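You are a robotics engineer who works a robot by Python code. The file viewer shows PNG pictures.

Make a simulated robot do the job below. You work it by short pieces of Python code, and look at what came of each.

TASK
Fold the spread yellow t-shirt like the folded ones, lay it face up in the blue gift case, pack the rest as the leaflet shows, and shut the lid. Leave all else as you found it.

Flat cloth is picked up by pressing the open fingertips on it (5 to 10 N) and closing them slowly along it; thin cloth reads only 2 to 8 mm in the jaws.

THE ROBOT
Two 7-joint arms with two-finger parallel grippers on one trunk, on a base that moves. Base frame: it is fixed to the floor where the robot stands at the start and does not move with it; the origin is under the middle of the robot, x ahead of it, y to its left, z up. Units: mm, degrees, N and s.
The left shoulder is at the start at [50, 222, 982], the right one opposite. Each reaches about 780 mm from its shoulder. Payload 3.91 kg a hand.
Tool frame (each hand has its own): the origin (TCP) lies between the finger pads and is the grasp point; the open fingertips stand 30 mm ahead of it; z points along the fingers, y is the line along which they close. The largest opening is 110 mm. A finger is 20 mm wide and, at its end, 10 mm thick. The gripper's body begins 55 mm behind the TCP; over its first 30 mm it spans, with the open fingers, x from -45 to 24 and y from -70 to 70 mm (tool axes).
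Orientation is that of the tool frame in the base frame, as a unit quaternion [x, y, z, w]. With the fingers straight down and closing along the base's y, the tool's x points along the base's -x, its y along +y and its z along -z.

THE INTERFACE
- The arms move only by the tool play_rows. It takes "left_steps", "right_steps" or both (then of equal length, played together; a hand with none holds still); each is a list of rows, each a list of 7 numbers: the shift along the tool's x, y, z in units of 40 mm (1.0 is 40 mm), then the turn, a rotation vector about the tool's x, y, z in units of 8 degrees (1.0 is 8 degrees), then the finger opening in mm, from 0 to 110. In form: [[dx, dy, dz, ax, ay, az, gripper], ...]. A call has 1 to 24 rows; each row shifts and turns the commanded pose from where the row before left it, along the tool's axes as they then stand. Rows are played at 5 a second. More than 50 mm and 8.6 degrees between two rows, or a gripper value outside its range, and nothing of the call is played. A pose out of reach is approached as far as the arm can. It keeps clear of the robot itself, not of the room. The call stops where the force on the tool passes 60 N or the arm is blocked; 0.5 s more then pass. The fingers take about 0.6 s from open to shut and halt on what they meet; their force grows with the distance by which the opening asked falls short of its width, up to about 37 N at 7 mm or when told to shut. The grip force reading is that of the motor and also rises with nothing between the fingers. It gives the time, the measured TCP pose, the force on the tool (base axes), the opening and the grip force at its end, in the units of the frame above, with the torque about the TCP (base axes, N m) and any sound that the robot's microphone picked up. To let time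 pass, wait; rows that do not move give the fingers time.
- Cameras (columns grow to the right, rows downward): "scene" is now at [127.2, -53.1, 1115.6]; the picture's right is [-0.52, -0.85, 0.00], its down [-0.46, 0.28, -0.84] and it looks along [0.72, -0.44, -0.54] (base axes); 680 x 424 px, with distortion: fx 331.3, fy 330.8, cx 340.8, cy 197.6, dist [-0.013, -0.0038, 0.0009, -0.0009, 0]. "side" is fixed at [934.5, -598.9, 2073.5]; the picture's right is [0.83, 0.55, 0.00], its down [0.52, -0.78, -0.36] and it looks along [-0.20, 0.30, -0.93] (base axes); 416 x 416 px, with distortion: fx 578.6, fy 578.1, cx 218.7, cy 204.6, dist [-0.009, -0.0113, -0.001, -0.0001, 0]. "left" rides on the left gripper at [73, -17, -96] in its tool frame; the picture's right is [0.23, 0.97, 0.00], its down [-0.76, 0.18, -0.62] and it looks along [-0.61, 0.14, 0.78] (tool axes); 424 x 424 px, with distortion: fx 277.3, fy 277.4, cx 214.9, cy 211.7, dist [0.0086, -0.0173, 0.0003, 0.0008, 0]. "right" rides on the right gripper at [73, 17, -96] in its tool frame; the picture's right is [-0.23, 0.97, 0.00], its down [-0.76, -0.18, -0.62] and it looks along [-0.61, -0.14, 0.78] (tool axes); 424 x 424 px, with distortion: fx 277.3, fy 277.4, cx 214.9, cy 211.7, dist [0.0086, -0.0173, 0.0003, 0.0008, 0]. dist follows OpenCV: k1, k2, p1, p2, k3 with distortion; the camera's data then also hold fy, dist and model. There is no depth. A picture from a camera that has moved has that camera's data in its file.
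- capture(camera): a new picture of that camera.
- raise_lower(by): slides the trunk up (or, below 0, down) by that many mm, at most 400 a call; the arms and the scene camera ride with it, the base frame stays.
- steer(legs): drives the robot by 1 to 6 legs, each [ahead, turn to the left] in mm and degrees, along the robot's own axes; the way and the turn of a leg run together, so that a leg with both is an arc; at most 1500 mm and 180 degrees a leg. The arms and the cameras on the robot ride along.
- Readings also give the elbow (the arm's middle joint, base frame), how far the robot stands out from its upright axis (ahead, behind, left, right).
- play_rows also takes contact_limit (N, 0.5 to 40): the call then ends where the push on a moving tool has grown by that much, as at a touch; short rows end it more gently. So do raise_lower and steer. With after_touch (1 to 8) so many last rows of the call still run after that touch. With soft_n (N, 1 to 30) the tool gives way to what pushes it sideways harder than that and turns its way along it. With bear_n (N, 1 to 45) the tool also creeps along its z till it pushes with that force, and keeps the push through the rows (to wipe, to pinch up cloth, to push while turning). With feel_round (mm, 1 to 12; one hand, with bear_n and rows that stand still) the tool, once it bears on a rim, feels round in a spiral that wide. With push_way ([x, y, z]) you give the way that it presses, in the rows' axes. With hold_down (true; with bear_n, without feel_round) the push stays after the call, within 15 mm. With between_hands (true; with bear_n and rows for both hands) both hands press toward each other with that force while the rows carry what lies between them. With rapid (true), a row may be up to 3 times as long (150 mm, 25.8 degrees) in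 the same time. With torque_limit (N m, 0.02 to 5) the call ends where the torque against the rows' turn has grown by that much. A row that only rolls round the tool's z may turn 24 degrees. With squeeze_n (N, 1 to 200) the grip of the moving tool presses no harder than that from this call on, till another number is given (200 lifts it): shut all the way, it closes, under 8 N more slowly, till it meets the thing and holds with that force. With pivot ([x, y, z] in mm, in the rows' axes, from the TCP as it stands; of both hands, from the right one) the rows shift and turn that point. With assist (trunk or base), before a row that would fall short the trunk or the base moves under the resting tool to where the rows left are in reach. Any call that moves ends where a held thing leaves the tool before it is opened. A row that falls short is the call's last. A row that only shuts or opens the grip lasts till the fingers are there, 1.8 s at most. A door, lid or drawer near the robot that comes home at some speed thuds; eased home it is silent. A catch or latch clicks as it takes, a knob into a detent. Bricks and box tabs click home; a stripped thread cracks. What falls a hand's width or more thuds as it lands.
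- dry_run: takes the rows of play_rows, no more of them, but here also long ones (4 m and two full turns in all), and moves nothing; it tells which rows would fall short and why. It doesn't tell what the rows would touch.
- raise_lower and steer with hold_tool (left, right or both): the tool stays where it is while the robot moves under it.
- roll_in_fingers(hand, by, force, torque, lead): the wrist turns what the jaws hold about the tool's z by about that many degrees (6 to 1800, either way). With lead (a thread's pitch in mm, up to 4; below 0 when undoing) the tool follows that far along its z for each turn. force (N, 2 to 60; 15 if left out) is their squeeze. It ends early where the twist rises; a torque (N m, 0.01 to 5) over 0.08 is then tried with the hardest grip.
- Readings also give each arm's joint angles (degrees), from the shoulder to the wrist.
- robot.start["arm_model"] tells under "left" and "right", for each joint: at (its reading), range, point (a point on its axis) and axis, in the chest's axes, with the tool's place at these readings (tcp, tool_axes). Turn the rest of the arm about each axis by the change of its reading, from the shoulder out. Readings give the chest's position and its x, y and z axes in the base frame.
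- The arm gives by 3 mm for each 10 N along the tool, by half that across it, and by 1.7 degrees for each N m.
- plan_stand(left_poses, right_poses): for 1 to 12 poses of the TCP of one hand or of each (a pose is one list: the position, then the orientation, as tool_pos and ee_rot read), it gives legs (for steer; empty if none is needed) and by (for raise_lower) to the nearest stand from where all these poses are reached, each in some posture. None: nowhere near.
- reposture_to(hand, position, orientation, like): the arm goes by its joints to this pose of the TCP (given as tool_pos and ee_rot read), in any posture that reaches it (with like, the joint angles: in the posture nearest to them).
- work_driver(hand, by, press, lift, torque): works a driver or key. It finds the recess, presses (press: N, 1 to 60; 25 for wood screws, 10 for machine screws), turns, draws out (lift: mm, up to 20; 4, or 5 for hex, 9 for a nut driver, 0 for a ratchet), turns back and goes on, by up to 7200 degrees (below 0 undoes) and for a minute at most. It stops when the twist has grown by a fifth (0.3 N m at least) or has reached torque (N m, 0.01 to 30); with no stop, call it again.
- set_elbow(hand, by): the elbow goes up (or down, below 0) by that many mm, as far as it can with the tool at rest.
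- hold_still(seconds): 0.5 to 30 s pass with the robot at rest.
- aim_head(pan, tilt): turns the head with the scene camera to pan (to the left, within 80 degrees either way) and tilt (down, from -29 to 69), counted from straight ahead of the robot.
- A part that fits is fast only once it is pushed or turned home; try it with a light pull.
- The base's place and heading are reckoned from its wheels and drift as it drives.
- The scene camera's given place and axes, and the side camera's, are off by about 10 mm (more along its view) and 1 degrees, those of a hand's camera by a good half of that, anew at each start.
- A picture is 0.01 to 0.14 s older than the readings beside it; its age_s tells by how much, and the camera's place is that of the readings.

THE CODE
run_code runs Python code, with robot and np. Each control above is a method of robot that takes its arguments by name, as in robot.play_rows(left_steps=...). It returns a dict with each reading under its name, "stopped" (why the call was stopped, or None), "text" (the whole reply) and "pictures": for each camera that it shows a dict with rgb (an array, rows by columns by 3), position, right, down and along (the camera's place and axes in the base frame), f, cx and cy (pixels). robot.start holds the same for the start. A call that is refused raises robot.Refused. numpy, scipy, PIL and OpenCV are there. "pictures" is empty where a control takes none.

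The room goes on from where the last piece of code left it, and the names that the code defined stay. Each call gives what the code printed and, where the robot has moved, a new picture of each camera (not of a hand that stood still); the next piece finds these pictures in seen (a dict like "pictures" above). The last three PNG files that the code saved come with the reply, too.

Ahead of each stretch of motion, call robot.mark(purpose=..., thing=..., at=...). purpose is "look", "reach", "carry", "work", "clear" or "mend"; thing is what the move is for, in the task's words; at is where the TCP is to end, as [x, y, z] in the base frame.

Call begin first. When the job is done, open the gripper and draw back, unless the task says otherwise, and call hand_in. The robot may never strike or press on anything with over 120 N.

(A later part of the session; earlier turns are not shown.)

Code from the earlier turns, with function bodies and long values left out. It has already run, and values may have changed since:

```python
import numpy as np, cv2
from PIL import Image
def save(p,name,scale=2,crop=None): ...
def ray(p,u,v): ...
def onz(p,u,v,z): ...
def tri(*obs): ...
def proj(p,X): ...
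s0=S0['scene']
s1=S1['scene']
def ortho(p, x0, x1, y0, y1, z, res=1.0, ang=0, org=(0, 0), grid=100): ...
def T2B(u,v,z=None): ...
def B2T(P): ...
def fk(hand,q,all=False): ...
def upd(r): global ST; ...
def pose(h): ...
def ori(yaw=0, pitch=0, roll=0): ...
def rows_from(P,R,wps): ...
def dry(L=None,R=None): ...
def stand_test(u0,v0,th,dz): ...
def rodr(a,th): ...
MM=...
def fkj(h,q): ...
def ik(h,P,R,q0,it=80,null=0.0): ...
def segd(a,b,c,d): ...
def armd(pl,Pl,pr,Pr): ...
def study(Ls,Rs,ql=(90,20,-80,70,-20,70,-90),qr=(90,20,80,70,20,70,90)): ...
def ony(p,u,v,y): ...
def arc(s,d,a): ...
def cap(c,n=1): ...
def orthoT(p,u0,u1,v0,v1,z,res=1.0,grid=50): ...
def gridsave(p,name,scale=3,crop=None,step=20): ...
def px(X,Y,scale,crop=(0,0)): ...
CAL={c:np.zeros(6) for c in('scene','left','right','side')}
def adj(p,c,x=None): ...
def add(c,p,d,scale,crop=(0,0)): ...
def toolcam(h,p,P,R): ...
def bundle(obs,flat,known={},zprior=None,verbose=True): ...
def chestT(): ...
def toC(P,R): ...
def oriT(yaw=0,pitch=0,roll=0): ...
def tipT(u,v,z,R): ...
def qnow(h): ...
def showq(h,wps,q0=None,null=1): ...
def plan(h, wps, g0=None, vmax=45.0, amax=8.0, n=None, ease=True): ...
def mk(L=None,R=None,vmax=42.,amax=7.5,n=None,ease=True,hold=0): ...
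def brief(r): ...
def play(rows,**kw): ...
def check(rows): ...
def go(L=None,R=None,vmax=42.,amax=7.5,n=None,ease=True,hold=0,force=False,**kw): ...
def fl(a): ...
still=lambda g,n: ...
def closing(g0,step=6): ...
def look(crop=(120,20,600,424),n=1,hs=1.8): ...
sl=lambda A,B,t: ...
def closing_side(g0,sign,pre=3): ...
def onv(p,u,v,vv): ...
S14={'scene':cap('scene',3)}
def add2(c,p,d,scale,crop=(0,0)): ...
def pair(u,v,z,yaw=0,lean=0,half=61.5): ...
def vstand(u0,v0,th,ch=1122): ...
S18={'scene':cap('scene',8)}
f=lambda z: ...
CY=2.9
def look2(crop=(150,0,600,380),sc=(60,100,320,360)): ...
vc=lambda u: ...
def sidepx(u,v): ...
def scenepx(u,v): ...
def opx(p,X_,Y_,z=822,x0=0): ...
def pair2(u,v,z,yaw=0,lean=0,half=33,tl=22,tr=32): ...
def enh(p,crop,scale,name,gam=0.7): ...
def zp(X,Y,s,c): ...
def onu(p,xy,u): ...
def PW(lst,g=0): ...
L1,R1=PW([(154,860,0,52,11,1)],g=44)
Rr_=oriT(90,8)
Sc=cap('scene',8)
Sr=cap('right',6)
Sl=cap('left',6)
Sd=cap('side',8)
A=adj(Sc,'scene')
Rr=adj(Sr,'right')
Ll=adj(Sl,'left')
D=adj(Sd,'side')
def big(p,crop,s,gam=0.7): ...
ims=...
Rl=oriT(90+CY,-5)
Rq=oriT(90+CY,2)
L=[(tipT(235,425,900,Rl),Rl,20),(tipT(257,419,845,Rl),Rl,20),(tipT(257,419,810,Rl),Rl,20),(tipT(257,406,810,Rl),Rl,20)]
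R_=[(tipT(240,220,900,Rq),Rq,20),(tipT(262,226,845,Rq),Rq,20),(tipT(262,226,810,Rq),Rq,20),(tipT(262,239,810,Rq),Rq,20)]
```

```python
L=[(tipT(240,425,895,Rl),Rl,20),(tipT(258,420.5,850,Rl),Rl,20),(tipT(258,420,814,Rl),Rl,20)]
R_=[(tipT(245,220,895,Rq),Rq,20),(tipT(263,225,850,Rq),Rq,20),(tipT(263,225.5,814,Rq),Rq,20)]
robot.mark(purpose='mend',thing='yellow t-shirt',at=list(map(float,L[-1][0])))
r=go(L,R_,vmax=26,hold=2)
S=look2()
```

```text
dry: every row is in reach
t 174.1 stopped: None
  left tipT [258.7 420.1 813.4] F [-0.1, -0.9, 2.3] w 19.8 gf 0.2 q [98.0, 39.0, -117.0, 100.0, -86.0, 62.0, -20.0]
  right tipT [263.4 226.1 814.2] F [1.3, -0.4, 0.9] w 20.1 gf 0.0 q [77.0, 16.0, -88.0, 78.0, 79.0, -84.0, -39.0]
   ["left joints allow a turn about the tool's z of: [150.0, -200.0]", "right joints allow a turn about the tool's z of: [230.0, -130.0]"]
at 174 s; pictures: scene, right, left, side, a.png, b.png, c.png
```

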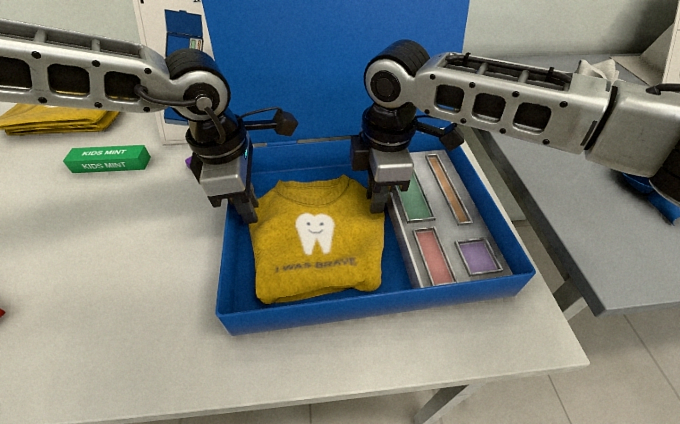

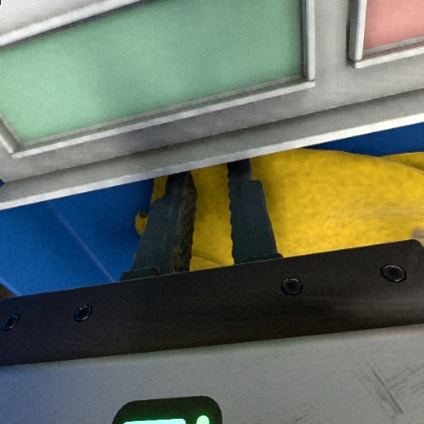

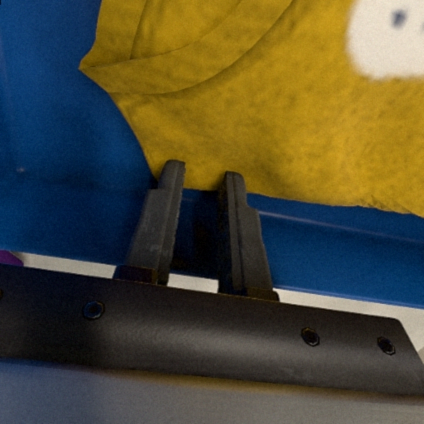

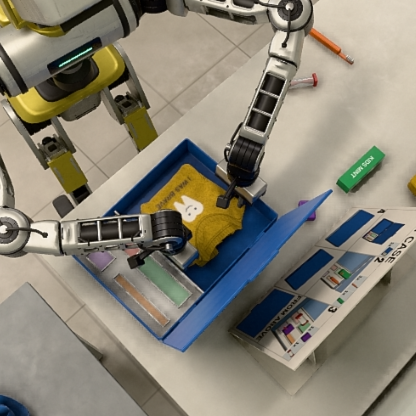

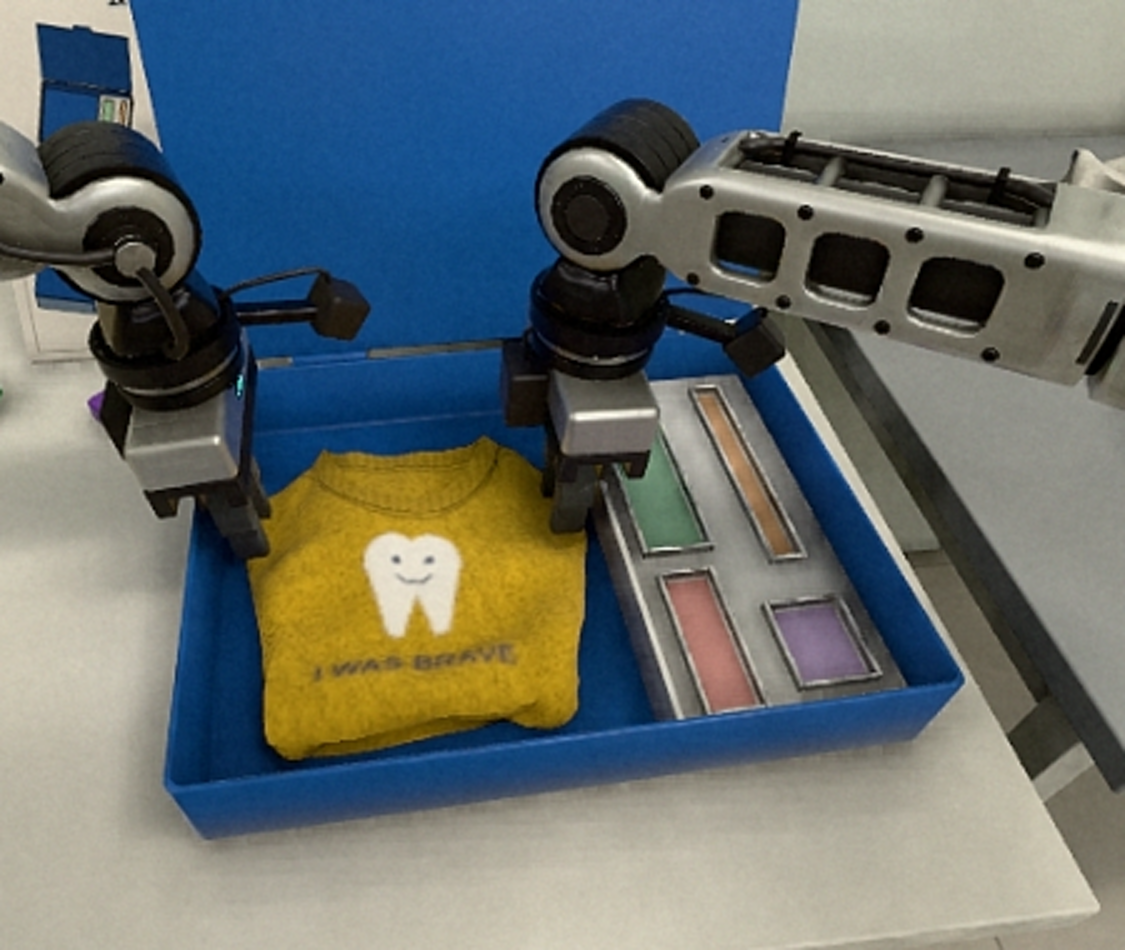

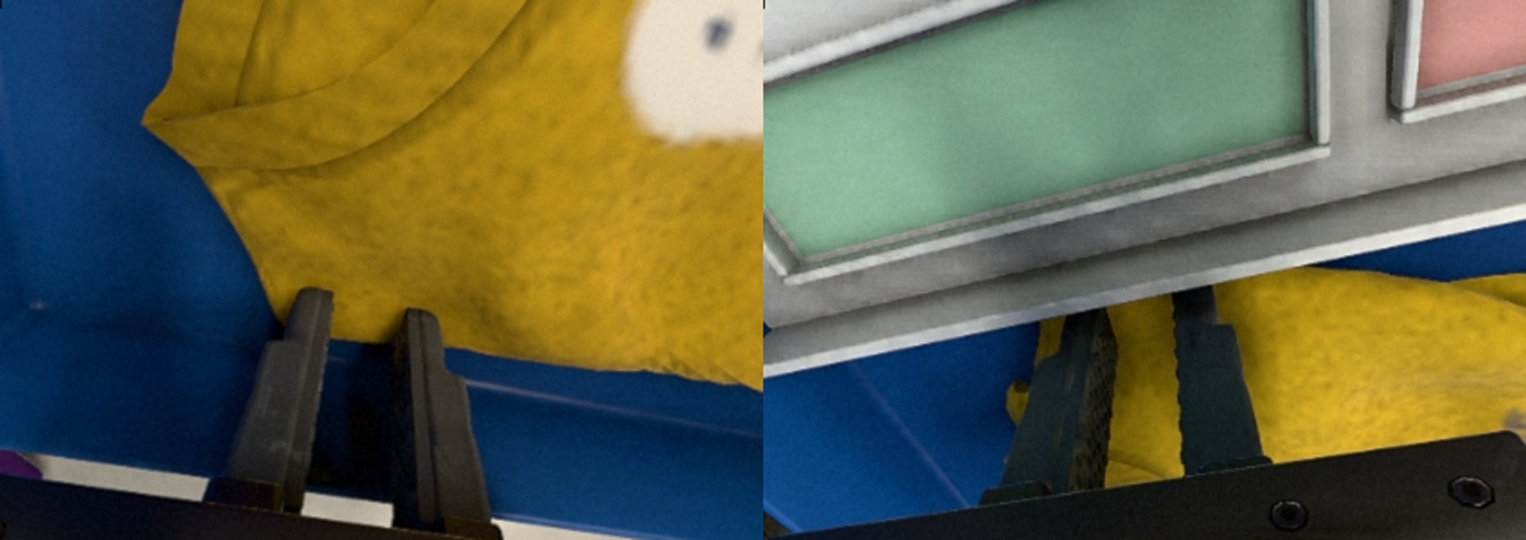

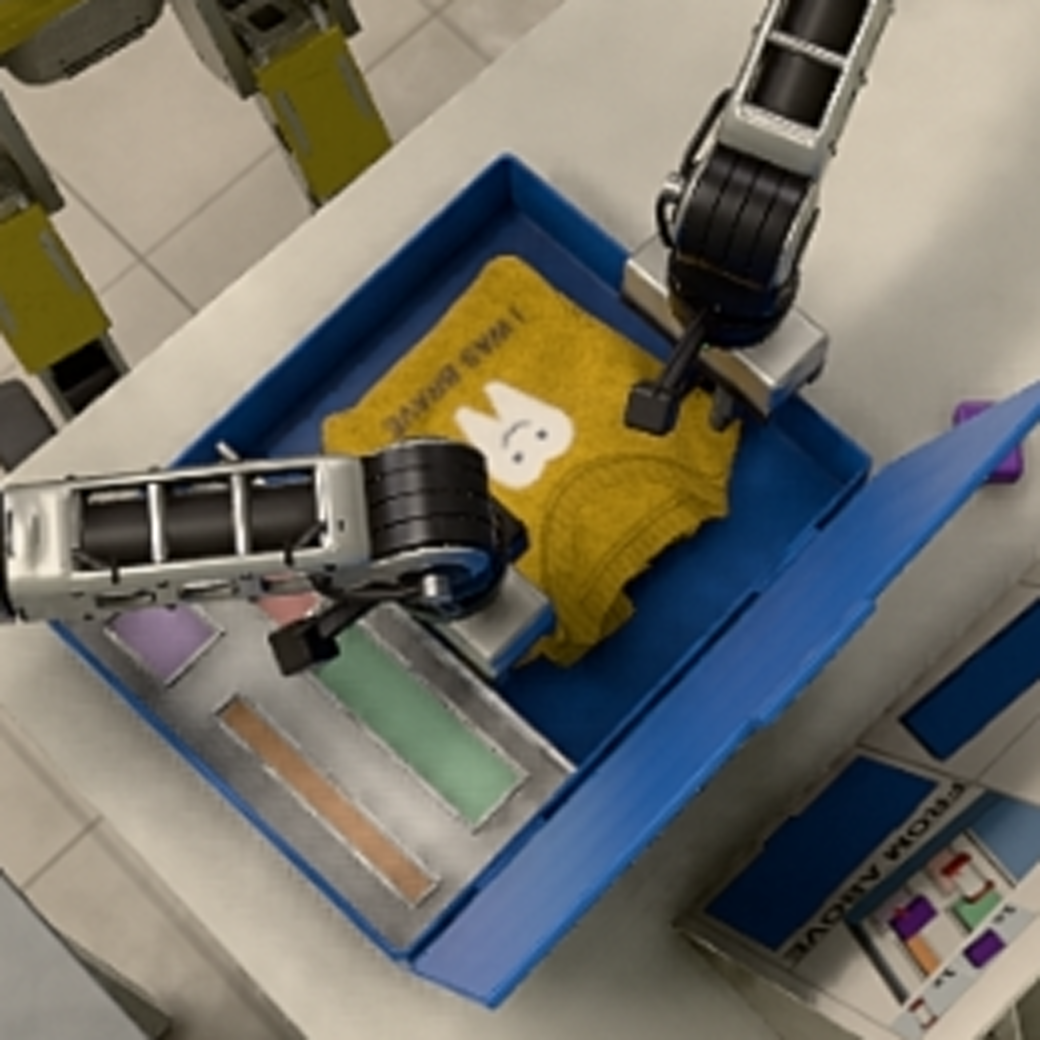

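```python
L=[(tipT(258.5,419.5,810.5,Rl),Rl,20),(tipT(259,405.5,811,Rl),Rl,20)]
R_=[(tipT(263,226,810,Rq),Rq,20),(tipT(262.5,240,810.5,Rq),Rq,20)]
r=go(L,R_,n=6,hold=1)
Sc=cap('scene',6);Sl=cap('left',4);Sr=cap('right',4);Sd=cap('side',6)
enh(Sc,(215,145,425,315),5,'a.png')
Image.fromarray(cv2.resize(np.hstack([Sl['rgb'][:300],Sr['rgb'][:300]]),None,fx=1.8,fy=1.8,interpolation=cv2.INTER_CUBIC)).save('b.png')
A=adj(Sc,'scene');D=adj(Sd,'side')
Image.fromarray(np.vstack([np.hstack([orthoT(p,85,340,200,440,z,0.6) for p in(A,D)]) for z in(815,840)])).save('c.png')
```

```text
dry: every row is in reach
t 176.0 stopped: None
  left tipT [258.8 405.8 811.5] F [0.1, 0.1, 0.7] w 19.8 gf 0.0 q [97.0, 37.0, -117.0, 99.0, -86.0, 62.0, -19.0]
  right tipT [262.8 239.1 810.6] F [-0.8, -1.4, 3.3] w 20.1 gf 0.1 q [77.0, 13.0, -88.0, 76.0, 79.0, -85.0, -39.0]
   ["left joints allow a turn about the tool's z of: [150.0, -200.0]", "right joints allow a turn about the tool's z of: [230.0, -130.0]"]
at 176 s; pictures: scene, right, left, side, a.png, b.png, c.png
```

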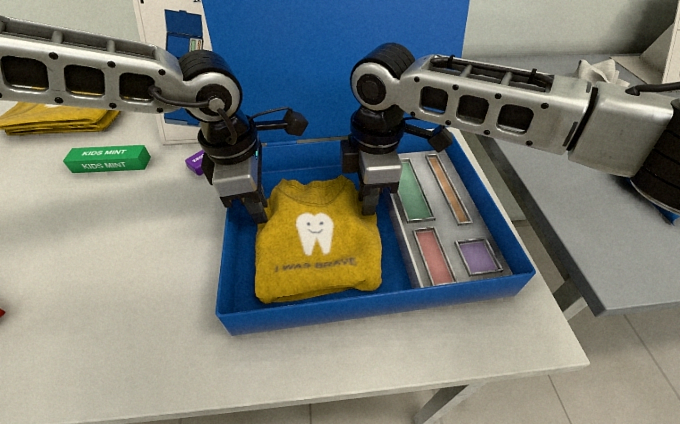

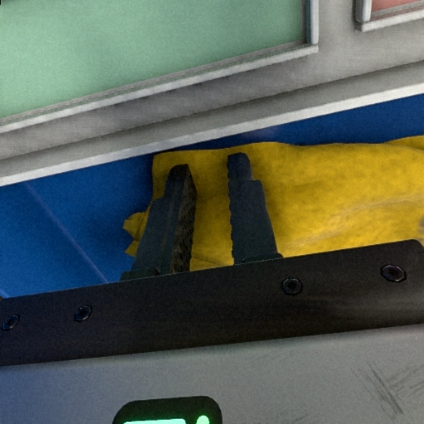

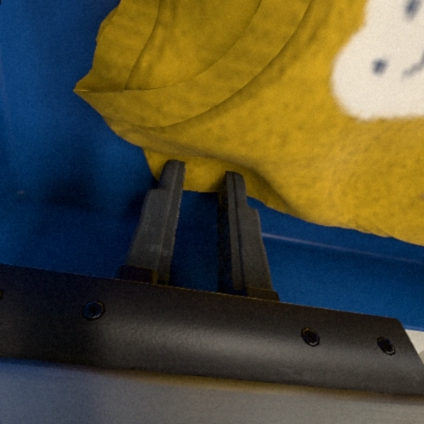

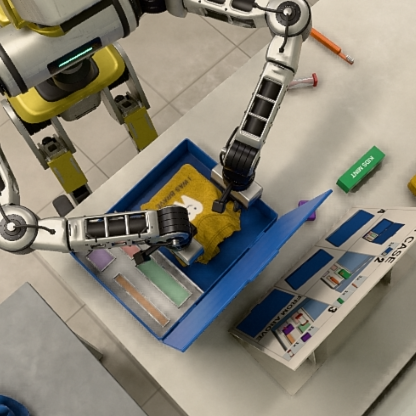

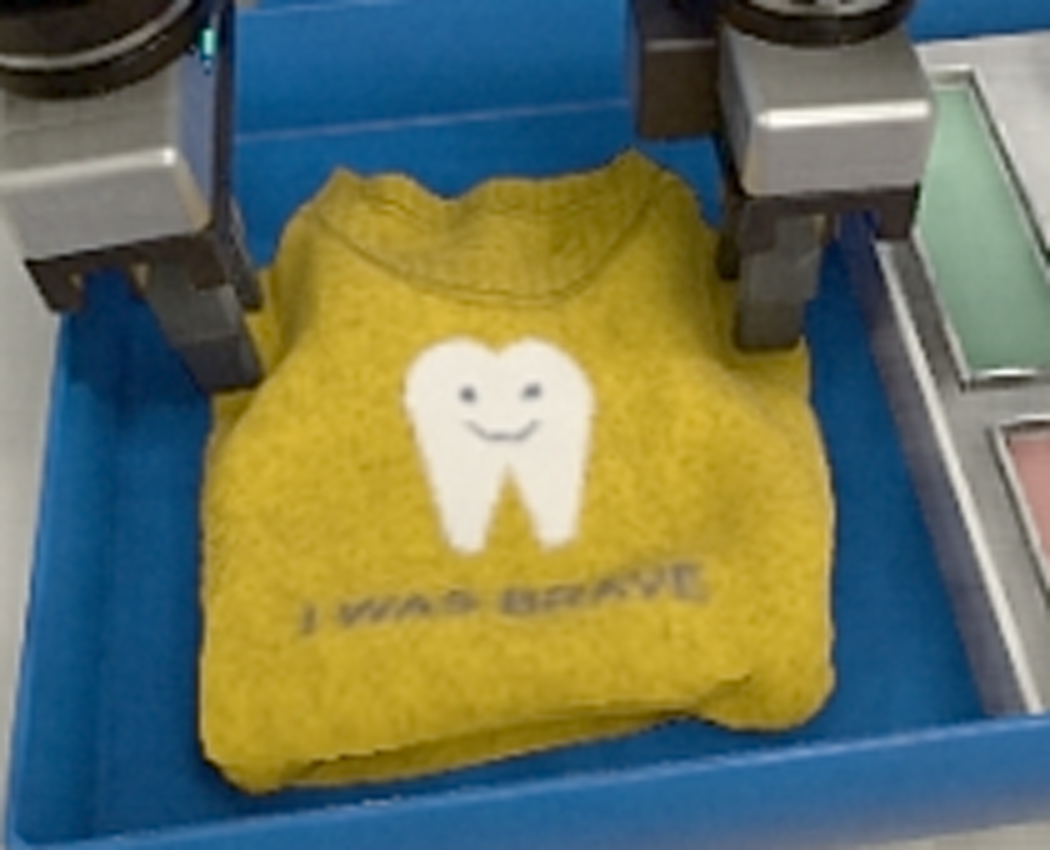

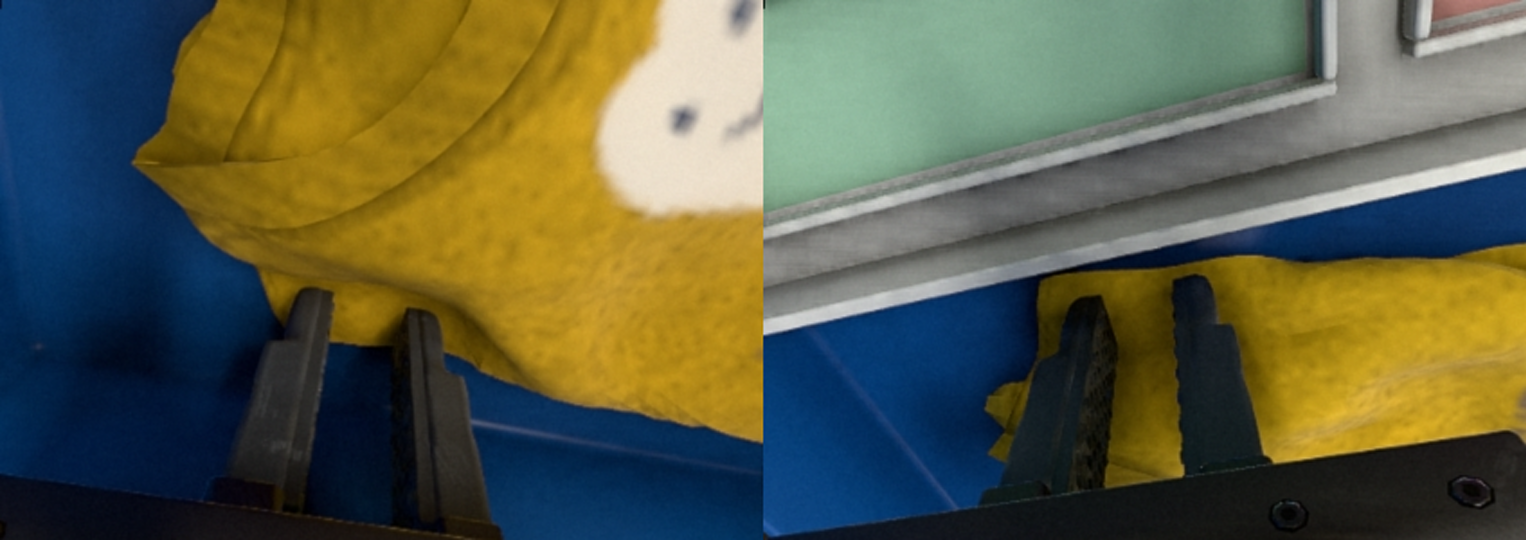

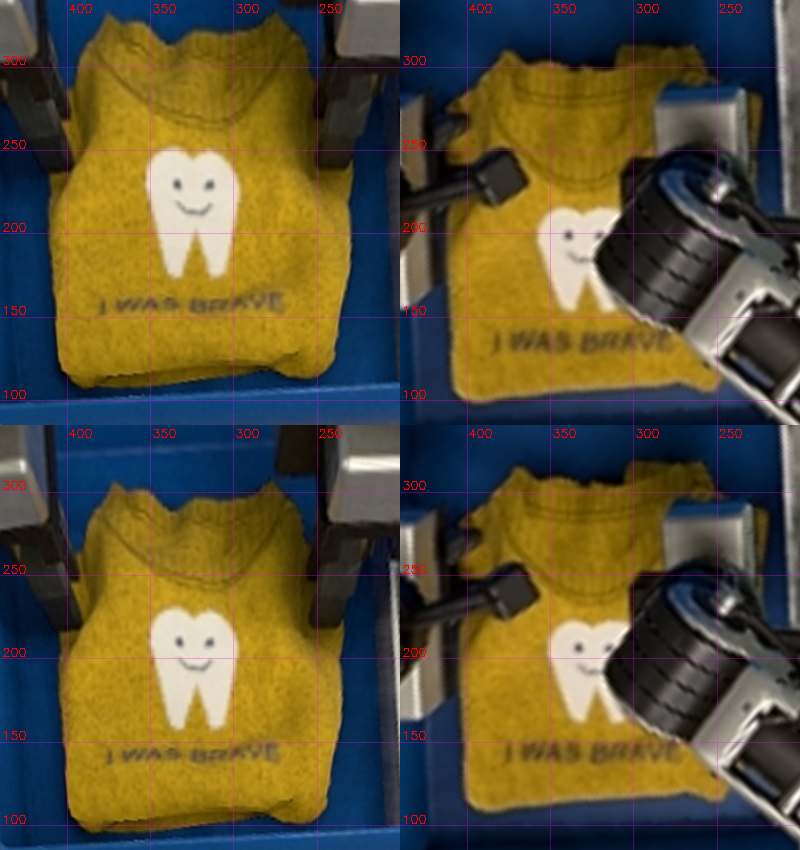

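```python
Rl2=oriT(100,-3);Rq2=oriT(90+CY,-8)
L=[(tipT(258,408,850,Rl),Rl,20),(tipT(235,470,925,Rl2),Rl2,30)]
R_=[(tipT(262,237,850,Rq),Rq,20),(tipT(225,130,945,Rq2),Rq2,30)]
robot.mark(purpose='clear',thing='yellow t-shirt',at=list(map(float,L[-1][0])))
r=go(L,R_,vmax=30,hold=2)
Sc=cap('scene',8);Sl=cap('left',4);Sr=cap('right',8);Sd=cap('side',8)
enh(Sc,(215,145,425,315),5,'a.png')
Image.fromarray(cv2.resize(np.hstack([Sl['rgb'][:300],Sr['rgb'][:300]]),None,fx=1.8,fy=1.8,interpolation=cv2.INTER_CUBIC)).save('b.png')
A=adj(Sc,'scene');D=adj(Sd,'side');Rr=adj(Sr,'right')
Image.fromarray(np.vstack([np.hstack([orthoT(p,85,340,200,440,z,0.6) for p in(A,D,Rr)]) for z in(815,840)])).save('c.png')
```

```text
dry: every row is in reach
t 178.3 stopped: None
  left tipT [235.8 469.9 925. ] F [-0.5, -0.2, -0.9] w 29.7 gf 0.0 q [113.0, 51.0, -114.0, 110.0, -77.0, 77.0, -16.0]
  right tipT [224.4 130.5 943.9] F [-0.9, 0.7, 0.5] w 30.0 gf 0.1 q [91.0, 30.0, -83.0, 96.0, 87.0, -103.0, -36.0]
   ["left joints allow a turn about the tool's z of: [150.0, -190.0]", "right joints allow a turn about the tool's z of: [210.0, -130.0]"]
at 178 s; pictures: scene, right, left, side, a.png, b.png, c.png
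```

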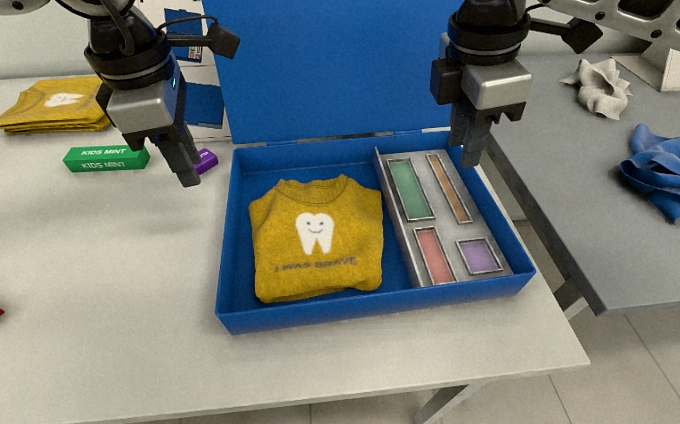

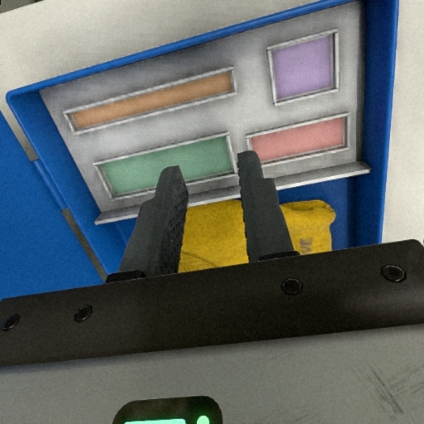

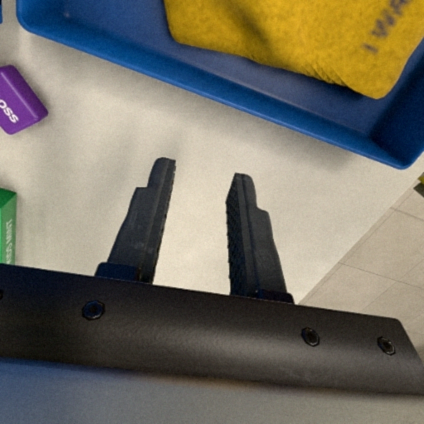

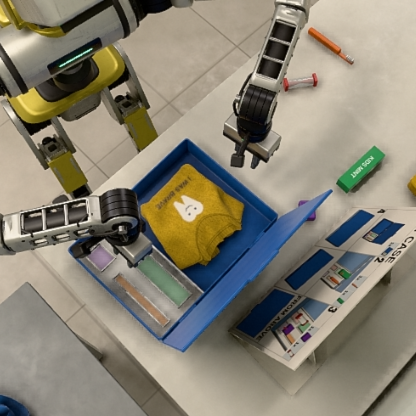

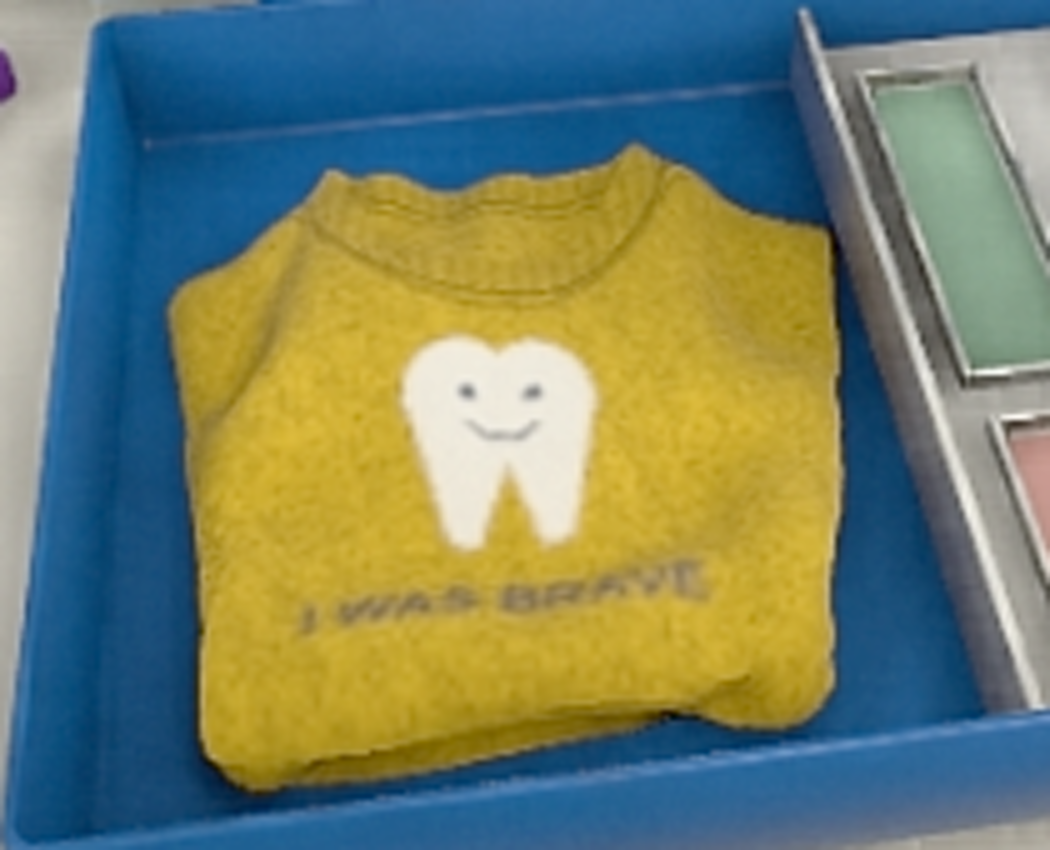

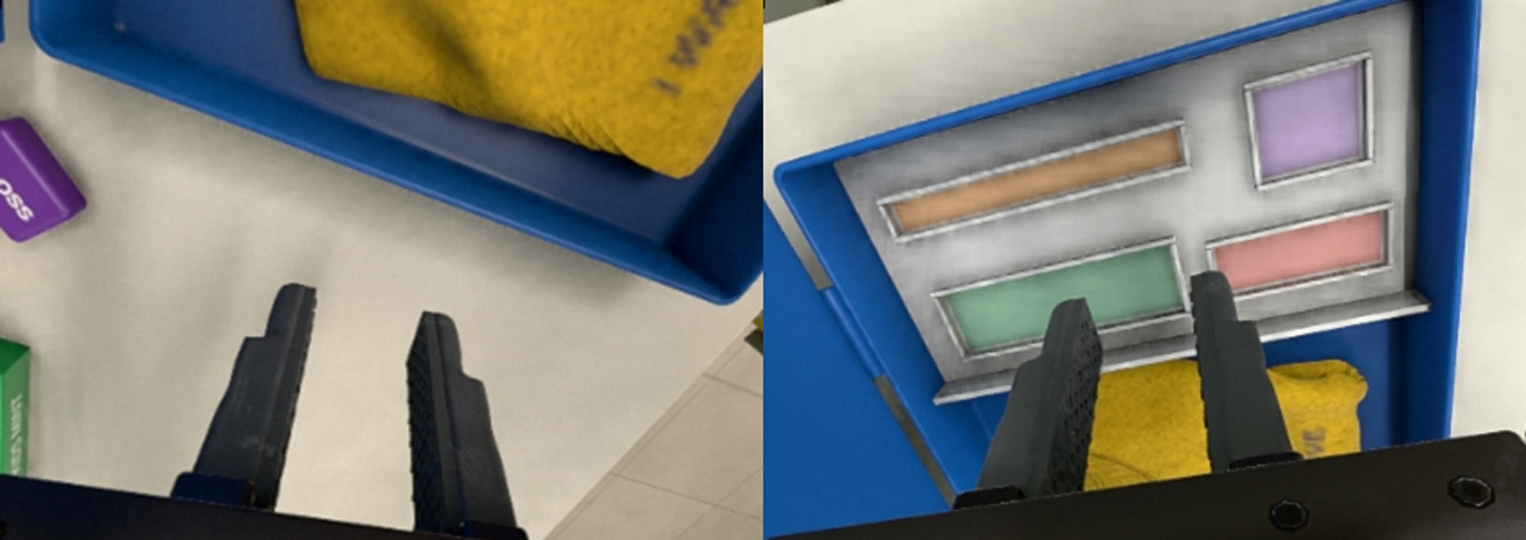

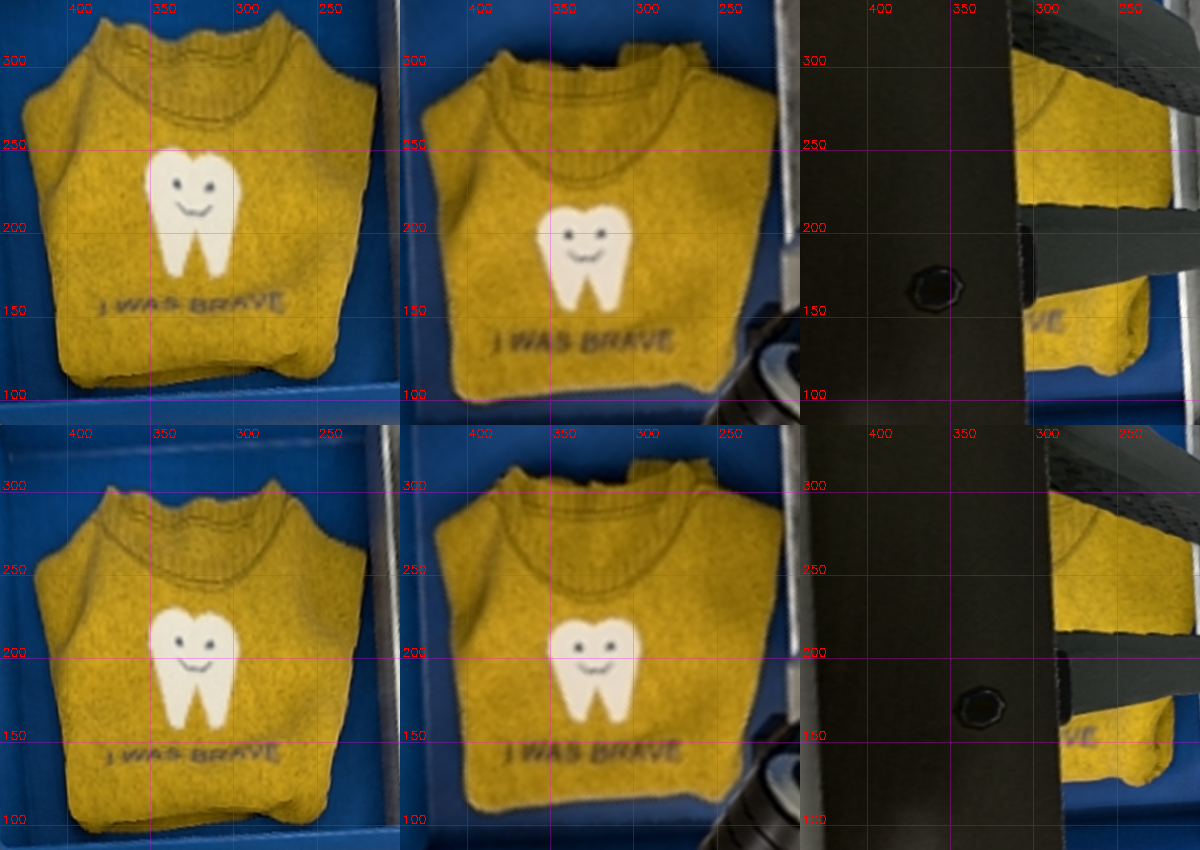

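```python
PK={'A':A,'Rr':Rr,'D':D}
for z in (824,832):
    pass
Image.fromarray(np.hstack([orthoT(p,90,370,70,210,832,0.33,grid=20) for p in(A,Rr)])).save('a.png')
Image.fromarray(big(Sr,(40,10,380,230),4,1.0)).save('b.png')
Image.fromarray(big(Sc,(370,140,530,300),7,1.0)).save('c.png')
print(CAL)
```

```text
{'scene': array([ 0.8,  9.3, 12.1,  0.2, -0.3, -0.7]), 'left': array([ 7.3, -6. , -4. , -0.6, -0.1, -0.1]), 'right': array([ 2. , -0.5, -5.4, -0.1, -0.3, -0.2]), 'side': array([1.1, 0.4, 0.5, 0.4, 0.5, 0.3])}
at 178 s; pictures: a.png, b.png, c.png
```

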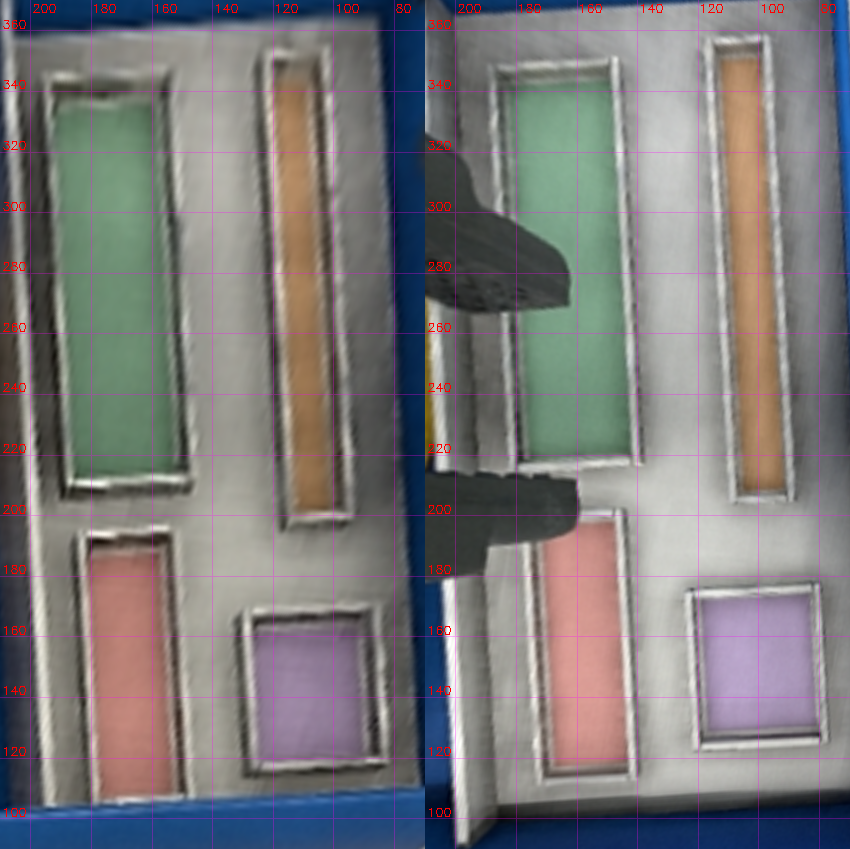

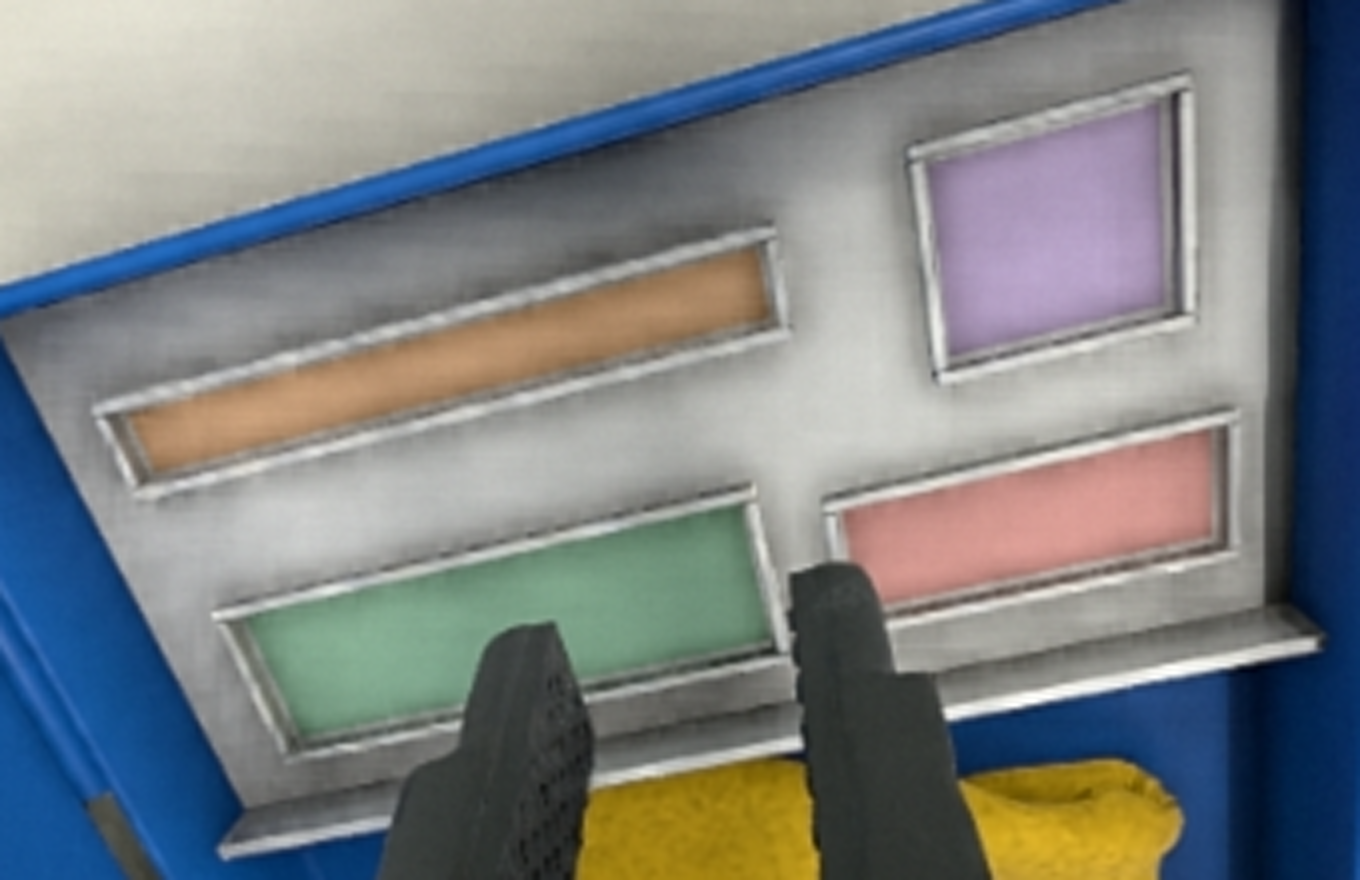

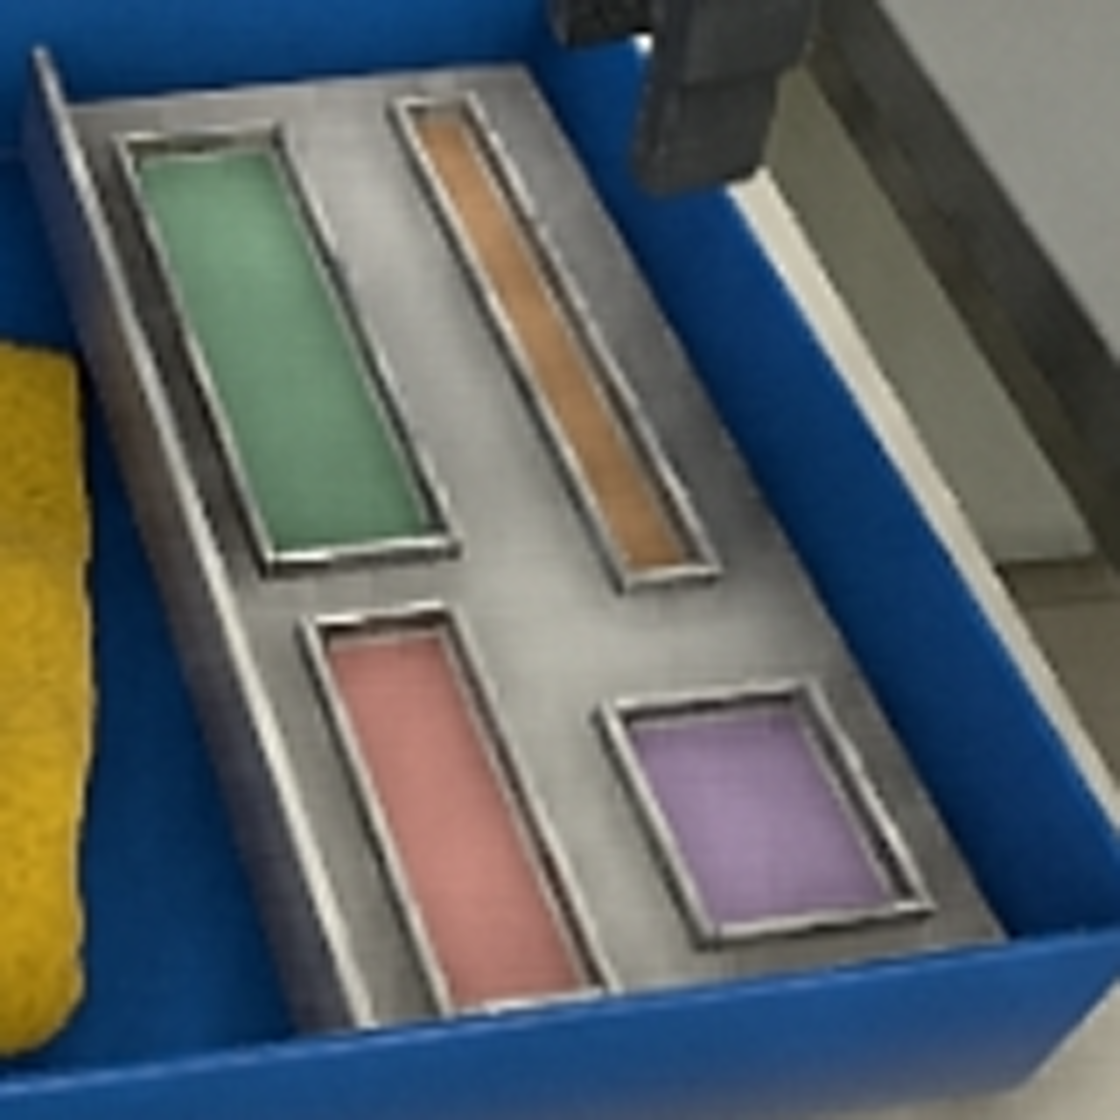

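```python
cr=(40,10);cs=(370,140)
pts={'green':[((752,488),(457,540)),((219,616),(281,128)),((288,752),(118,139)),((782,651),(268,560))],
'orange':[((771,231),(717,571)),((97,413),(470,97)),((139,493),(396,103)),((786,332),(624,581))],
'purple':[((1187,79),(927,906)),((911,153),(808,683)),((941,377),(602,709)),((1190,320),(706,932))],
'red':[((1235,413),(610,990)),((828,505),(450,606)),((1232,554),(447,1010))]}
POC={}
for k,v in pts.items():
    X=[]
    for a,b in v:
        x,e=tri((Rr,*zp(*a,4,cr)),(A,*zp(*b,7,cs)));X.append(B2T(x));print(k,B2T(x).round(1),e)
    POC[k]=np.array(X)
for k in('green','orange','purple'):
    X=POC[k];print(k,'centre',X.mean(0).round(1),'len',np.linalg.norm((X[1]+X[2]-X[0]-X[3])[:2]/2).round(1),'wid',np.linalg.norm((X[2]+X[3]-X[0]-X[1])[:2]/2).round(1),'yaw',np.degrees(np.arctan2(*(X[1]+X[2]-X[0]-X[3])[1::-1])).round(1))
for nm,a,b in(('plat BR',(3,322),(524,63)),('green floor BL',(303,737),(140,160)),('purple floor BL',(950,358),(637,738)),('orange floor BL',(153,475),(418,127)),('div back',(222,853),(40,48))):
    x,e=tri((Rr,*zp(*a,4,cr)),(A,*zp(*b,7,cs)));print(nm,B2T(x).round(1),e)
print(MM['left']['rg'])
```

```text
green [218.2 142.2 823.1] [0.9, 0.9]
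green [354.2 150.1 823.8] [0.1, 0.1]
green [353.4 191.5 822.3] [1.2, 1.2]
green [217.1 184.  822.1] [0.7, 0.7]
orange [205.4  89.9 823.7] [0.0, 0.0]
orange [362.1  98.8 824. ] [0.3, 0.3]
orange [361.4 118.  823.4] [0.2, 0.2]
orange [205.2 109.9 822.5] [0.1, 0.1]
purple [123.1  78.3 823.8] [0.2, 0.2]
purple [175.9  81.1 823.1] [0.1, 0.1]
purple [173.2 125.1 822.7] [0.4, 0.4]
purple [121.2 122.4 824.1] [0.3, 0.3]
red [111.  143.8 823.7] [0.8, 0.8]
red [201.1 148.9 823.1] [0.5, 0.5]
red [109.7 175.7 824.4] [0.3, 0.3]
green centre [285.7 166.9 822.8] len 136.4 wid 41.5 yaw 3.2
orange centre [283.5 104.1 823.4] len 156.7 wid 19.7 yaw 3.1
purple centre [148.3 101.7 823.4] len 52.5 wid 44.1 yaw 3.0
plat BR [378.2  77.7 819.7] [0.9, 0.9]
green floor BL [347.1 187.4 821.5] [0.3, 0.3]
purple floor BL [169.2 120.4 819.7] [1.8, 1.8]
orange floor BL [356.2 114.1 821. ] [1.2, 1.2]
div back [373.1 210.1 838. ] [0.3, 0.3]
[[ -66.  170.]
 [ -23.  147.]
 [-147.  147.]
 [   2.  144.]
 [-164.  164.]
 [-115.  115.]
 [-172.  172.]]
at 178 s; pictures: none, as the robot has not moved
```

```python
import os,glob
print([ (f,os.path.getsize(f)) for f in glob.glob('*.png')])
def ispic(v): return isinstance(v,dict) and 'rgb' in v
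out=[]
for k,v in list(globals().items()):
    if ispic(v): out.append((k,v['rgb'].shape,np.round(v['position']).tolist()))
    elif isinstance(v,dict) and any(ispic(x) for x in v.values()): out.append((k,[(kk,np.round(x['position']).tolist()) for kk,x in v.items() if ispic(x)]))
for o in out: print(o)
```

```text
[('a.png', 617473), ('c.png', 842413), ('scene.png', 1238700), ('side.png', 1358543), ('b.png', 833050)]
('seen', [('scene', [353.0, -185.0, 1227.0]), ('right', [588.0, -480.0, 1078.0]), ('left', [713.0, -166.0, 1054.0]), ('side', [934.0, -599.0, 2074.0])])
('p', (424, 680, 3), [385.0, 343.0, 1260.0])
('S0', [('scene', [127.0, -53.0, 1116.0]), ('right', [285.0, -419.0, 1052.0]), ('left', [364.0, -52.0, 1118.0]), ('side', [934.0, -599.0, 2074.0])])
('S1', [('scene', [133.0, 43.0, 1117.0]), ('right', [285.0, -419.0, 1052.0]), ('left', [363.0, -52.0, 1118.0]), ('side', [934.0, -599.0, 2074.0])])
('sd', (416, 416, 3), [934.0, -599.0, 2074.0])
('s0', (424, 680, 3), [127.0, -53.0, 1116.0])
('s1', (424, 680, 3), [133.0, 43.0, 1117.0])
('S2', [('scene', [463.0, 511.0, 1233.0]), ('left', [669.0, 641.0, 1258.0]), ('right', [812.0, 295.0, 1192.0])])
('TC', [('left', [71.0, -17.0, -96.0]), ('right', [72.0, 17.0, -95.0])])
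('S3', [('scene', [463.0, 511.0, 1235.0]), ('right', [902.0, 549.0, 1068.0]), ('left', [669.0, 641.0, 1258.0]), ('side', [934.0, -599.0, 2074.0])])
('S4', [('scene', [463.0, 511.0, 1233.0]), ('left', [601.0, 651.0, 960.0]), ('right', [931.0, 615.0, 928.0])])
('S5', [('scene', [462.0, 511.0, 1233.0]), ('left', [601.0, 651.0, 928.0]), ('right', [938.0, 615.0, 900.0])])
('S6', [('scene', [463.0, 511.0, 1233.0]), ('left', [571.0, 510.0, 1104.0]), ('right', [909.0, 469.0, 1075.0])])
('S7', [('scene', [463.0, 511.0, 1232.0]), ('left', [614.0, 713.0, 939.0]), ('right', [940.0, 662.0, 888.0])])
('S8', [('scene', [463.0, 511.0, 1233.0]), ('left', [576.0, 537.0, 970.0]), ('right', [920.0, 496.0, 950.0])])
('S9', [('scene', [462.0, 511.0, 1233.0]), ('left', [581.0, 564.0, 928.0]), ('right', [919.0, 528.0, 899.0])])
('S10', [('scene', [463.0, 511.0, 1233.0]), ('left', [612.0, 695.0, 1104.0]), ('right', [940.0, 661.0, 1058.0])])
('S11', [('scene', [463.0, 511.0, 1233.0]), ('left', [583.0, 568.0, 1236.0]), ('right', [905.0, 533.0, 1181.0])])
('S12', [('scene', [463.0, 511.0, 1233.0]), ('left', [612.0, 702.0, 1104.0]), ('right', [939.0, 666.0, 1058.0])])
('pl', (424, 424, 3), [670.0, 25.0, 1075.0])
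('S13', [('scene', [463.0, 511.0, 1232.0]), ('left', [580.0, 559.0, 932.0]), ('right', [916.0, 511.0, 912.0])])
('pr', (424, 424, 3), [527.0, -338.0, 1020.0])
('S14', [('scene', [467.0, 494.0, 1229.0])])
('S15', [('scene', [467.0, 494.0, 1229.0]), ('left', [895.0, 631.0, 988.0]), ('right', [817.0, 438.0, 938.0])])
('ps', (424, 680, 3), [354.0, -186.0, 1211.0])
('S16', [('scene', [466.0, 493.0, 1229.0]), ('left', [891.0, 630.0, 951.0]), ('right', [816.0, 443.0, 901.0])])
('S17', [('scene', [467.0, 494.0, 1229.0]), ('left', [886.0, 634.0, 1172.0]), ('right', [807.0, 440.0, 1122.0])])
('sdc', (416, 416, 3), [936.0, -598.0, 2073.0])
('S18', [('scene', [382.0, 350.0, 1273.0])])
('sdA', (416, 416, 3), [934.0, -599.0, 2074.0])
('S19', [('scene', [353.0, -185.0, 1228.0]), ('side', [934.0, -599.0, 2074.0]), ('left', [634.0, -222.0, 1247.0]), ('right', [570.0, -422.0, 1194.0])])
('S20', [('scene', [353.0, -185.0, 1228.0]), ('left', [765.0, -223.0, 1160.0]), ('right', [711.0, -426.0, 1104.0]), ('side', [934.0, -599.0, 2074.0])])
('pd', (416, 416, 3), [936.0, -598.0, 2073.0])
('S21', [('scene', [353.0, -185.0, 1228.0]), ('left', [650.0, -201.0, 1101.0]), ('right', [593.0, -405.0, 1044.0]), ('side', [934.0, -599.0, 2074.0])])
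('S22', [('scene', [353.0, -185.0, 1228.0]), ('left', [575.0, -188.0, 970.0]), ('right', [510.0, -389.0, 919.0]), ('side', [934.0, -599.0, 2074.0])])
('S23', [('scene', [353.0, -185.0, 1227.0]), ('left', [670.0, 35.0, 1076.0]), ('right', [602.0, -218.0, 991.0]), ('side', [934.0, -599.0, 2074.0])])
('S24', [('scene', [352.0, -185.0, 1227.0]), ('left', [670.0, 34.0, 1076.0]), ('right', [628.0, -220.0, 929.0]), ('side', [934.0, -599.0, 2074.0])])
('S25', [('scene', [353.0, -185.0, 1227.0]), ('left', [670.0, 34.0, 1076.0]), ('right', [595.0, -214.0, 980.0]), ('side', [934.0, -599.0, 2074.0])])
('S26', [('scene', [353.0, -185.0, 1227.0]), ('left', [670.0, 34.0, 1076.0]), ('right', [473.0, -194.0, 1026.0]), ('side', [934.0, -599.0, 2074.0])])
('S27', [('scene', [353.0, -185.0, 1227.0]), ('left', [670.0, 34.0, 1076.0]), ('right', [607.0, -216.0, 984.0]), ('side', [934.0, -599.0, 2074.0])])
('S28', [('scene', [353.0, -185.0, 1227.0]), ('left', [670.0, 35.0, 1076.0]), ('right', [642.0, -222.0, 968.0]), ('side', [934.0, -599.0, 2074.0])])
('S29', [('scene', [352.0, -185.0, 1227.0]), ('left', [670.0, 35.0, 1076.0]), ('right', [650.0, -223.0, 938.0]), ('side', [934.0, -599.0, 2074.0])])
('S30', [('scene', [353.0, -185.0, 1227.0]), ('left', [670.0, 35.0, 1076.0]), ('right', [531.0, -339.0, 1017.0]), ('side', [934.0, -599.0, 2074.0])])
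('A', (424, 680, 3), [354.0, -186.0, 1211.0])
('S31', [('scene', [352.0, -185.0, 1227.0]), ('left', [609.0, -219.0, 960.0]), ('right', [541.0, -375.0, 886.0]), ('side', [934.0, -599.0, 2074.0])])
('S', [('scene', [353.0, -185.0, 1228.0]), ('left', [716.0, -217.0, 945.0]), ('right', [642.0, -417.0, 937.0]), ('side', [934.0, -599.0, 2074.0])])
('Sc', (424, 680, 3), [353.0, -185.0, 1227.0])
('Sr', (424, 424, 3), [588.0, -480.0, 1078.0])
('Sd', (416, 416, 3), [934.0, -599.0, 2074.0])
('Sl', (424, 424, 3), [713.0, -166.0, 1054.0])
('D', (416, 416, 3), [936.0, -598.0, 2073.0])
('Rr', (424, 424, 3), [584.0, -482.0, 1082.0])
('Ll', (424, 424, 3), [617.0, -173.0, 1092.0])
('PK', [('A', [354.0, -186.0, 1211.0]), ('Rr', [584.0, -482.0, 1082.0]), ('D', [936.0, -598.0, 2073.0])])
at 178 s; pictures: none, as the robot has not moved
```

```python
Image.fromarray(np.vstack([np.hstack([s0['rgb'],s1['rgb']]),np.hstack([S18['scene']['rgb'],S14['scene']['rgb']])])).save('a.png')
Image.fromarray(big(Sd,(225,195,416,400),5,1.0)).save('b.png')
```

```text
at 178 s; pictures: a.png, b.png
```

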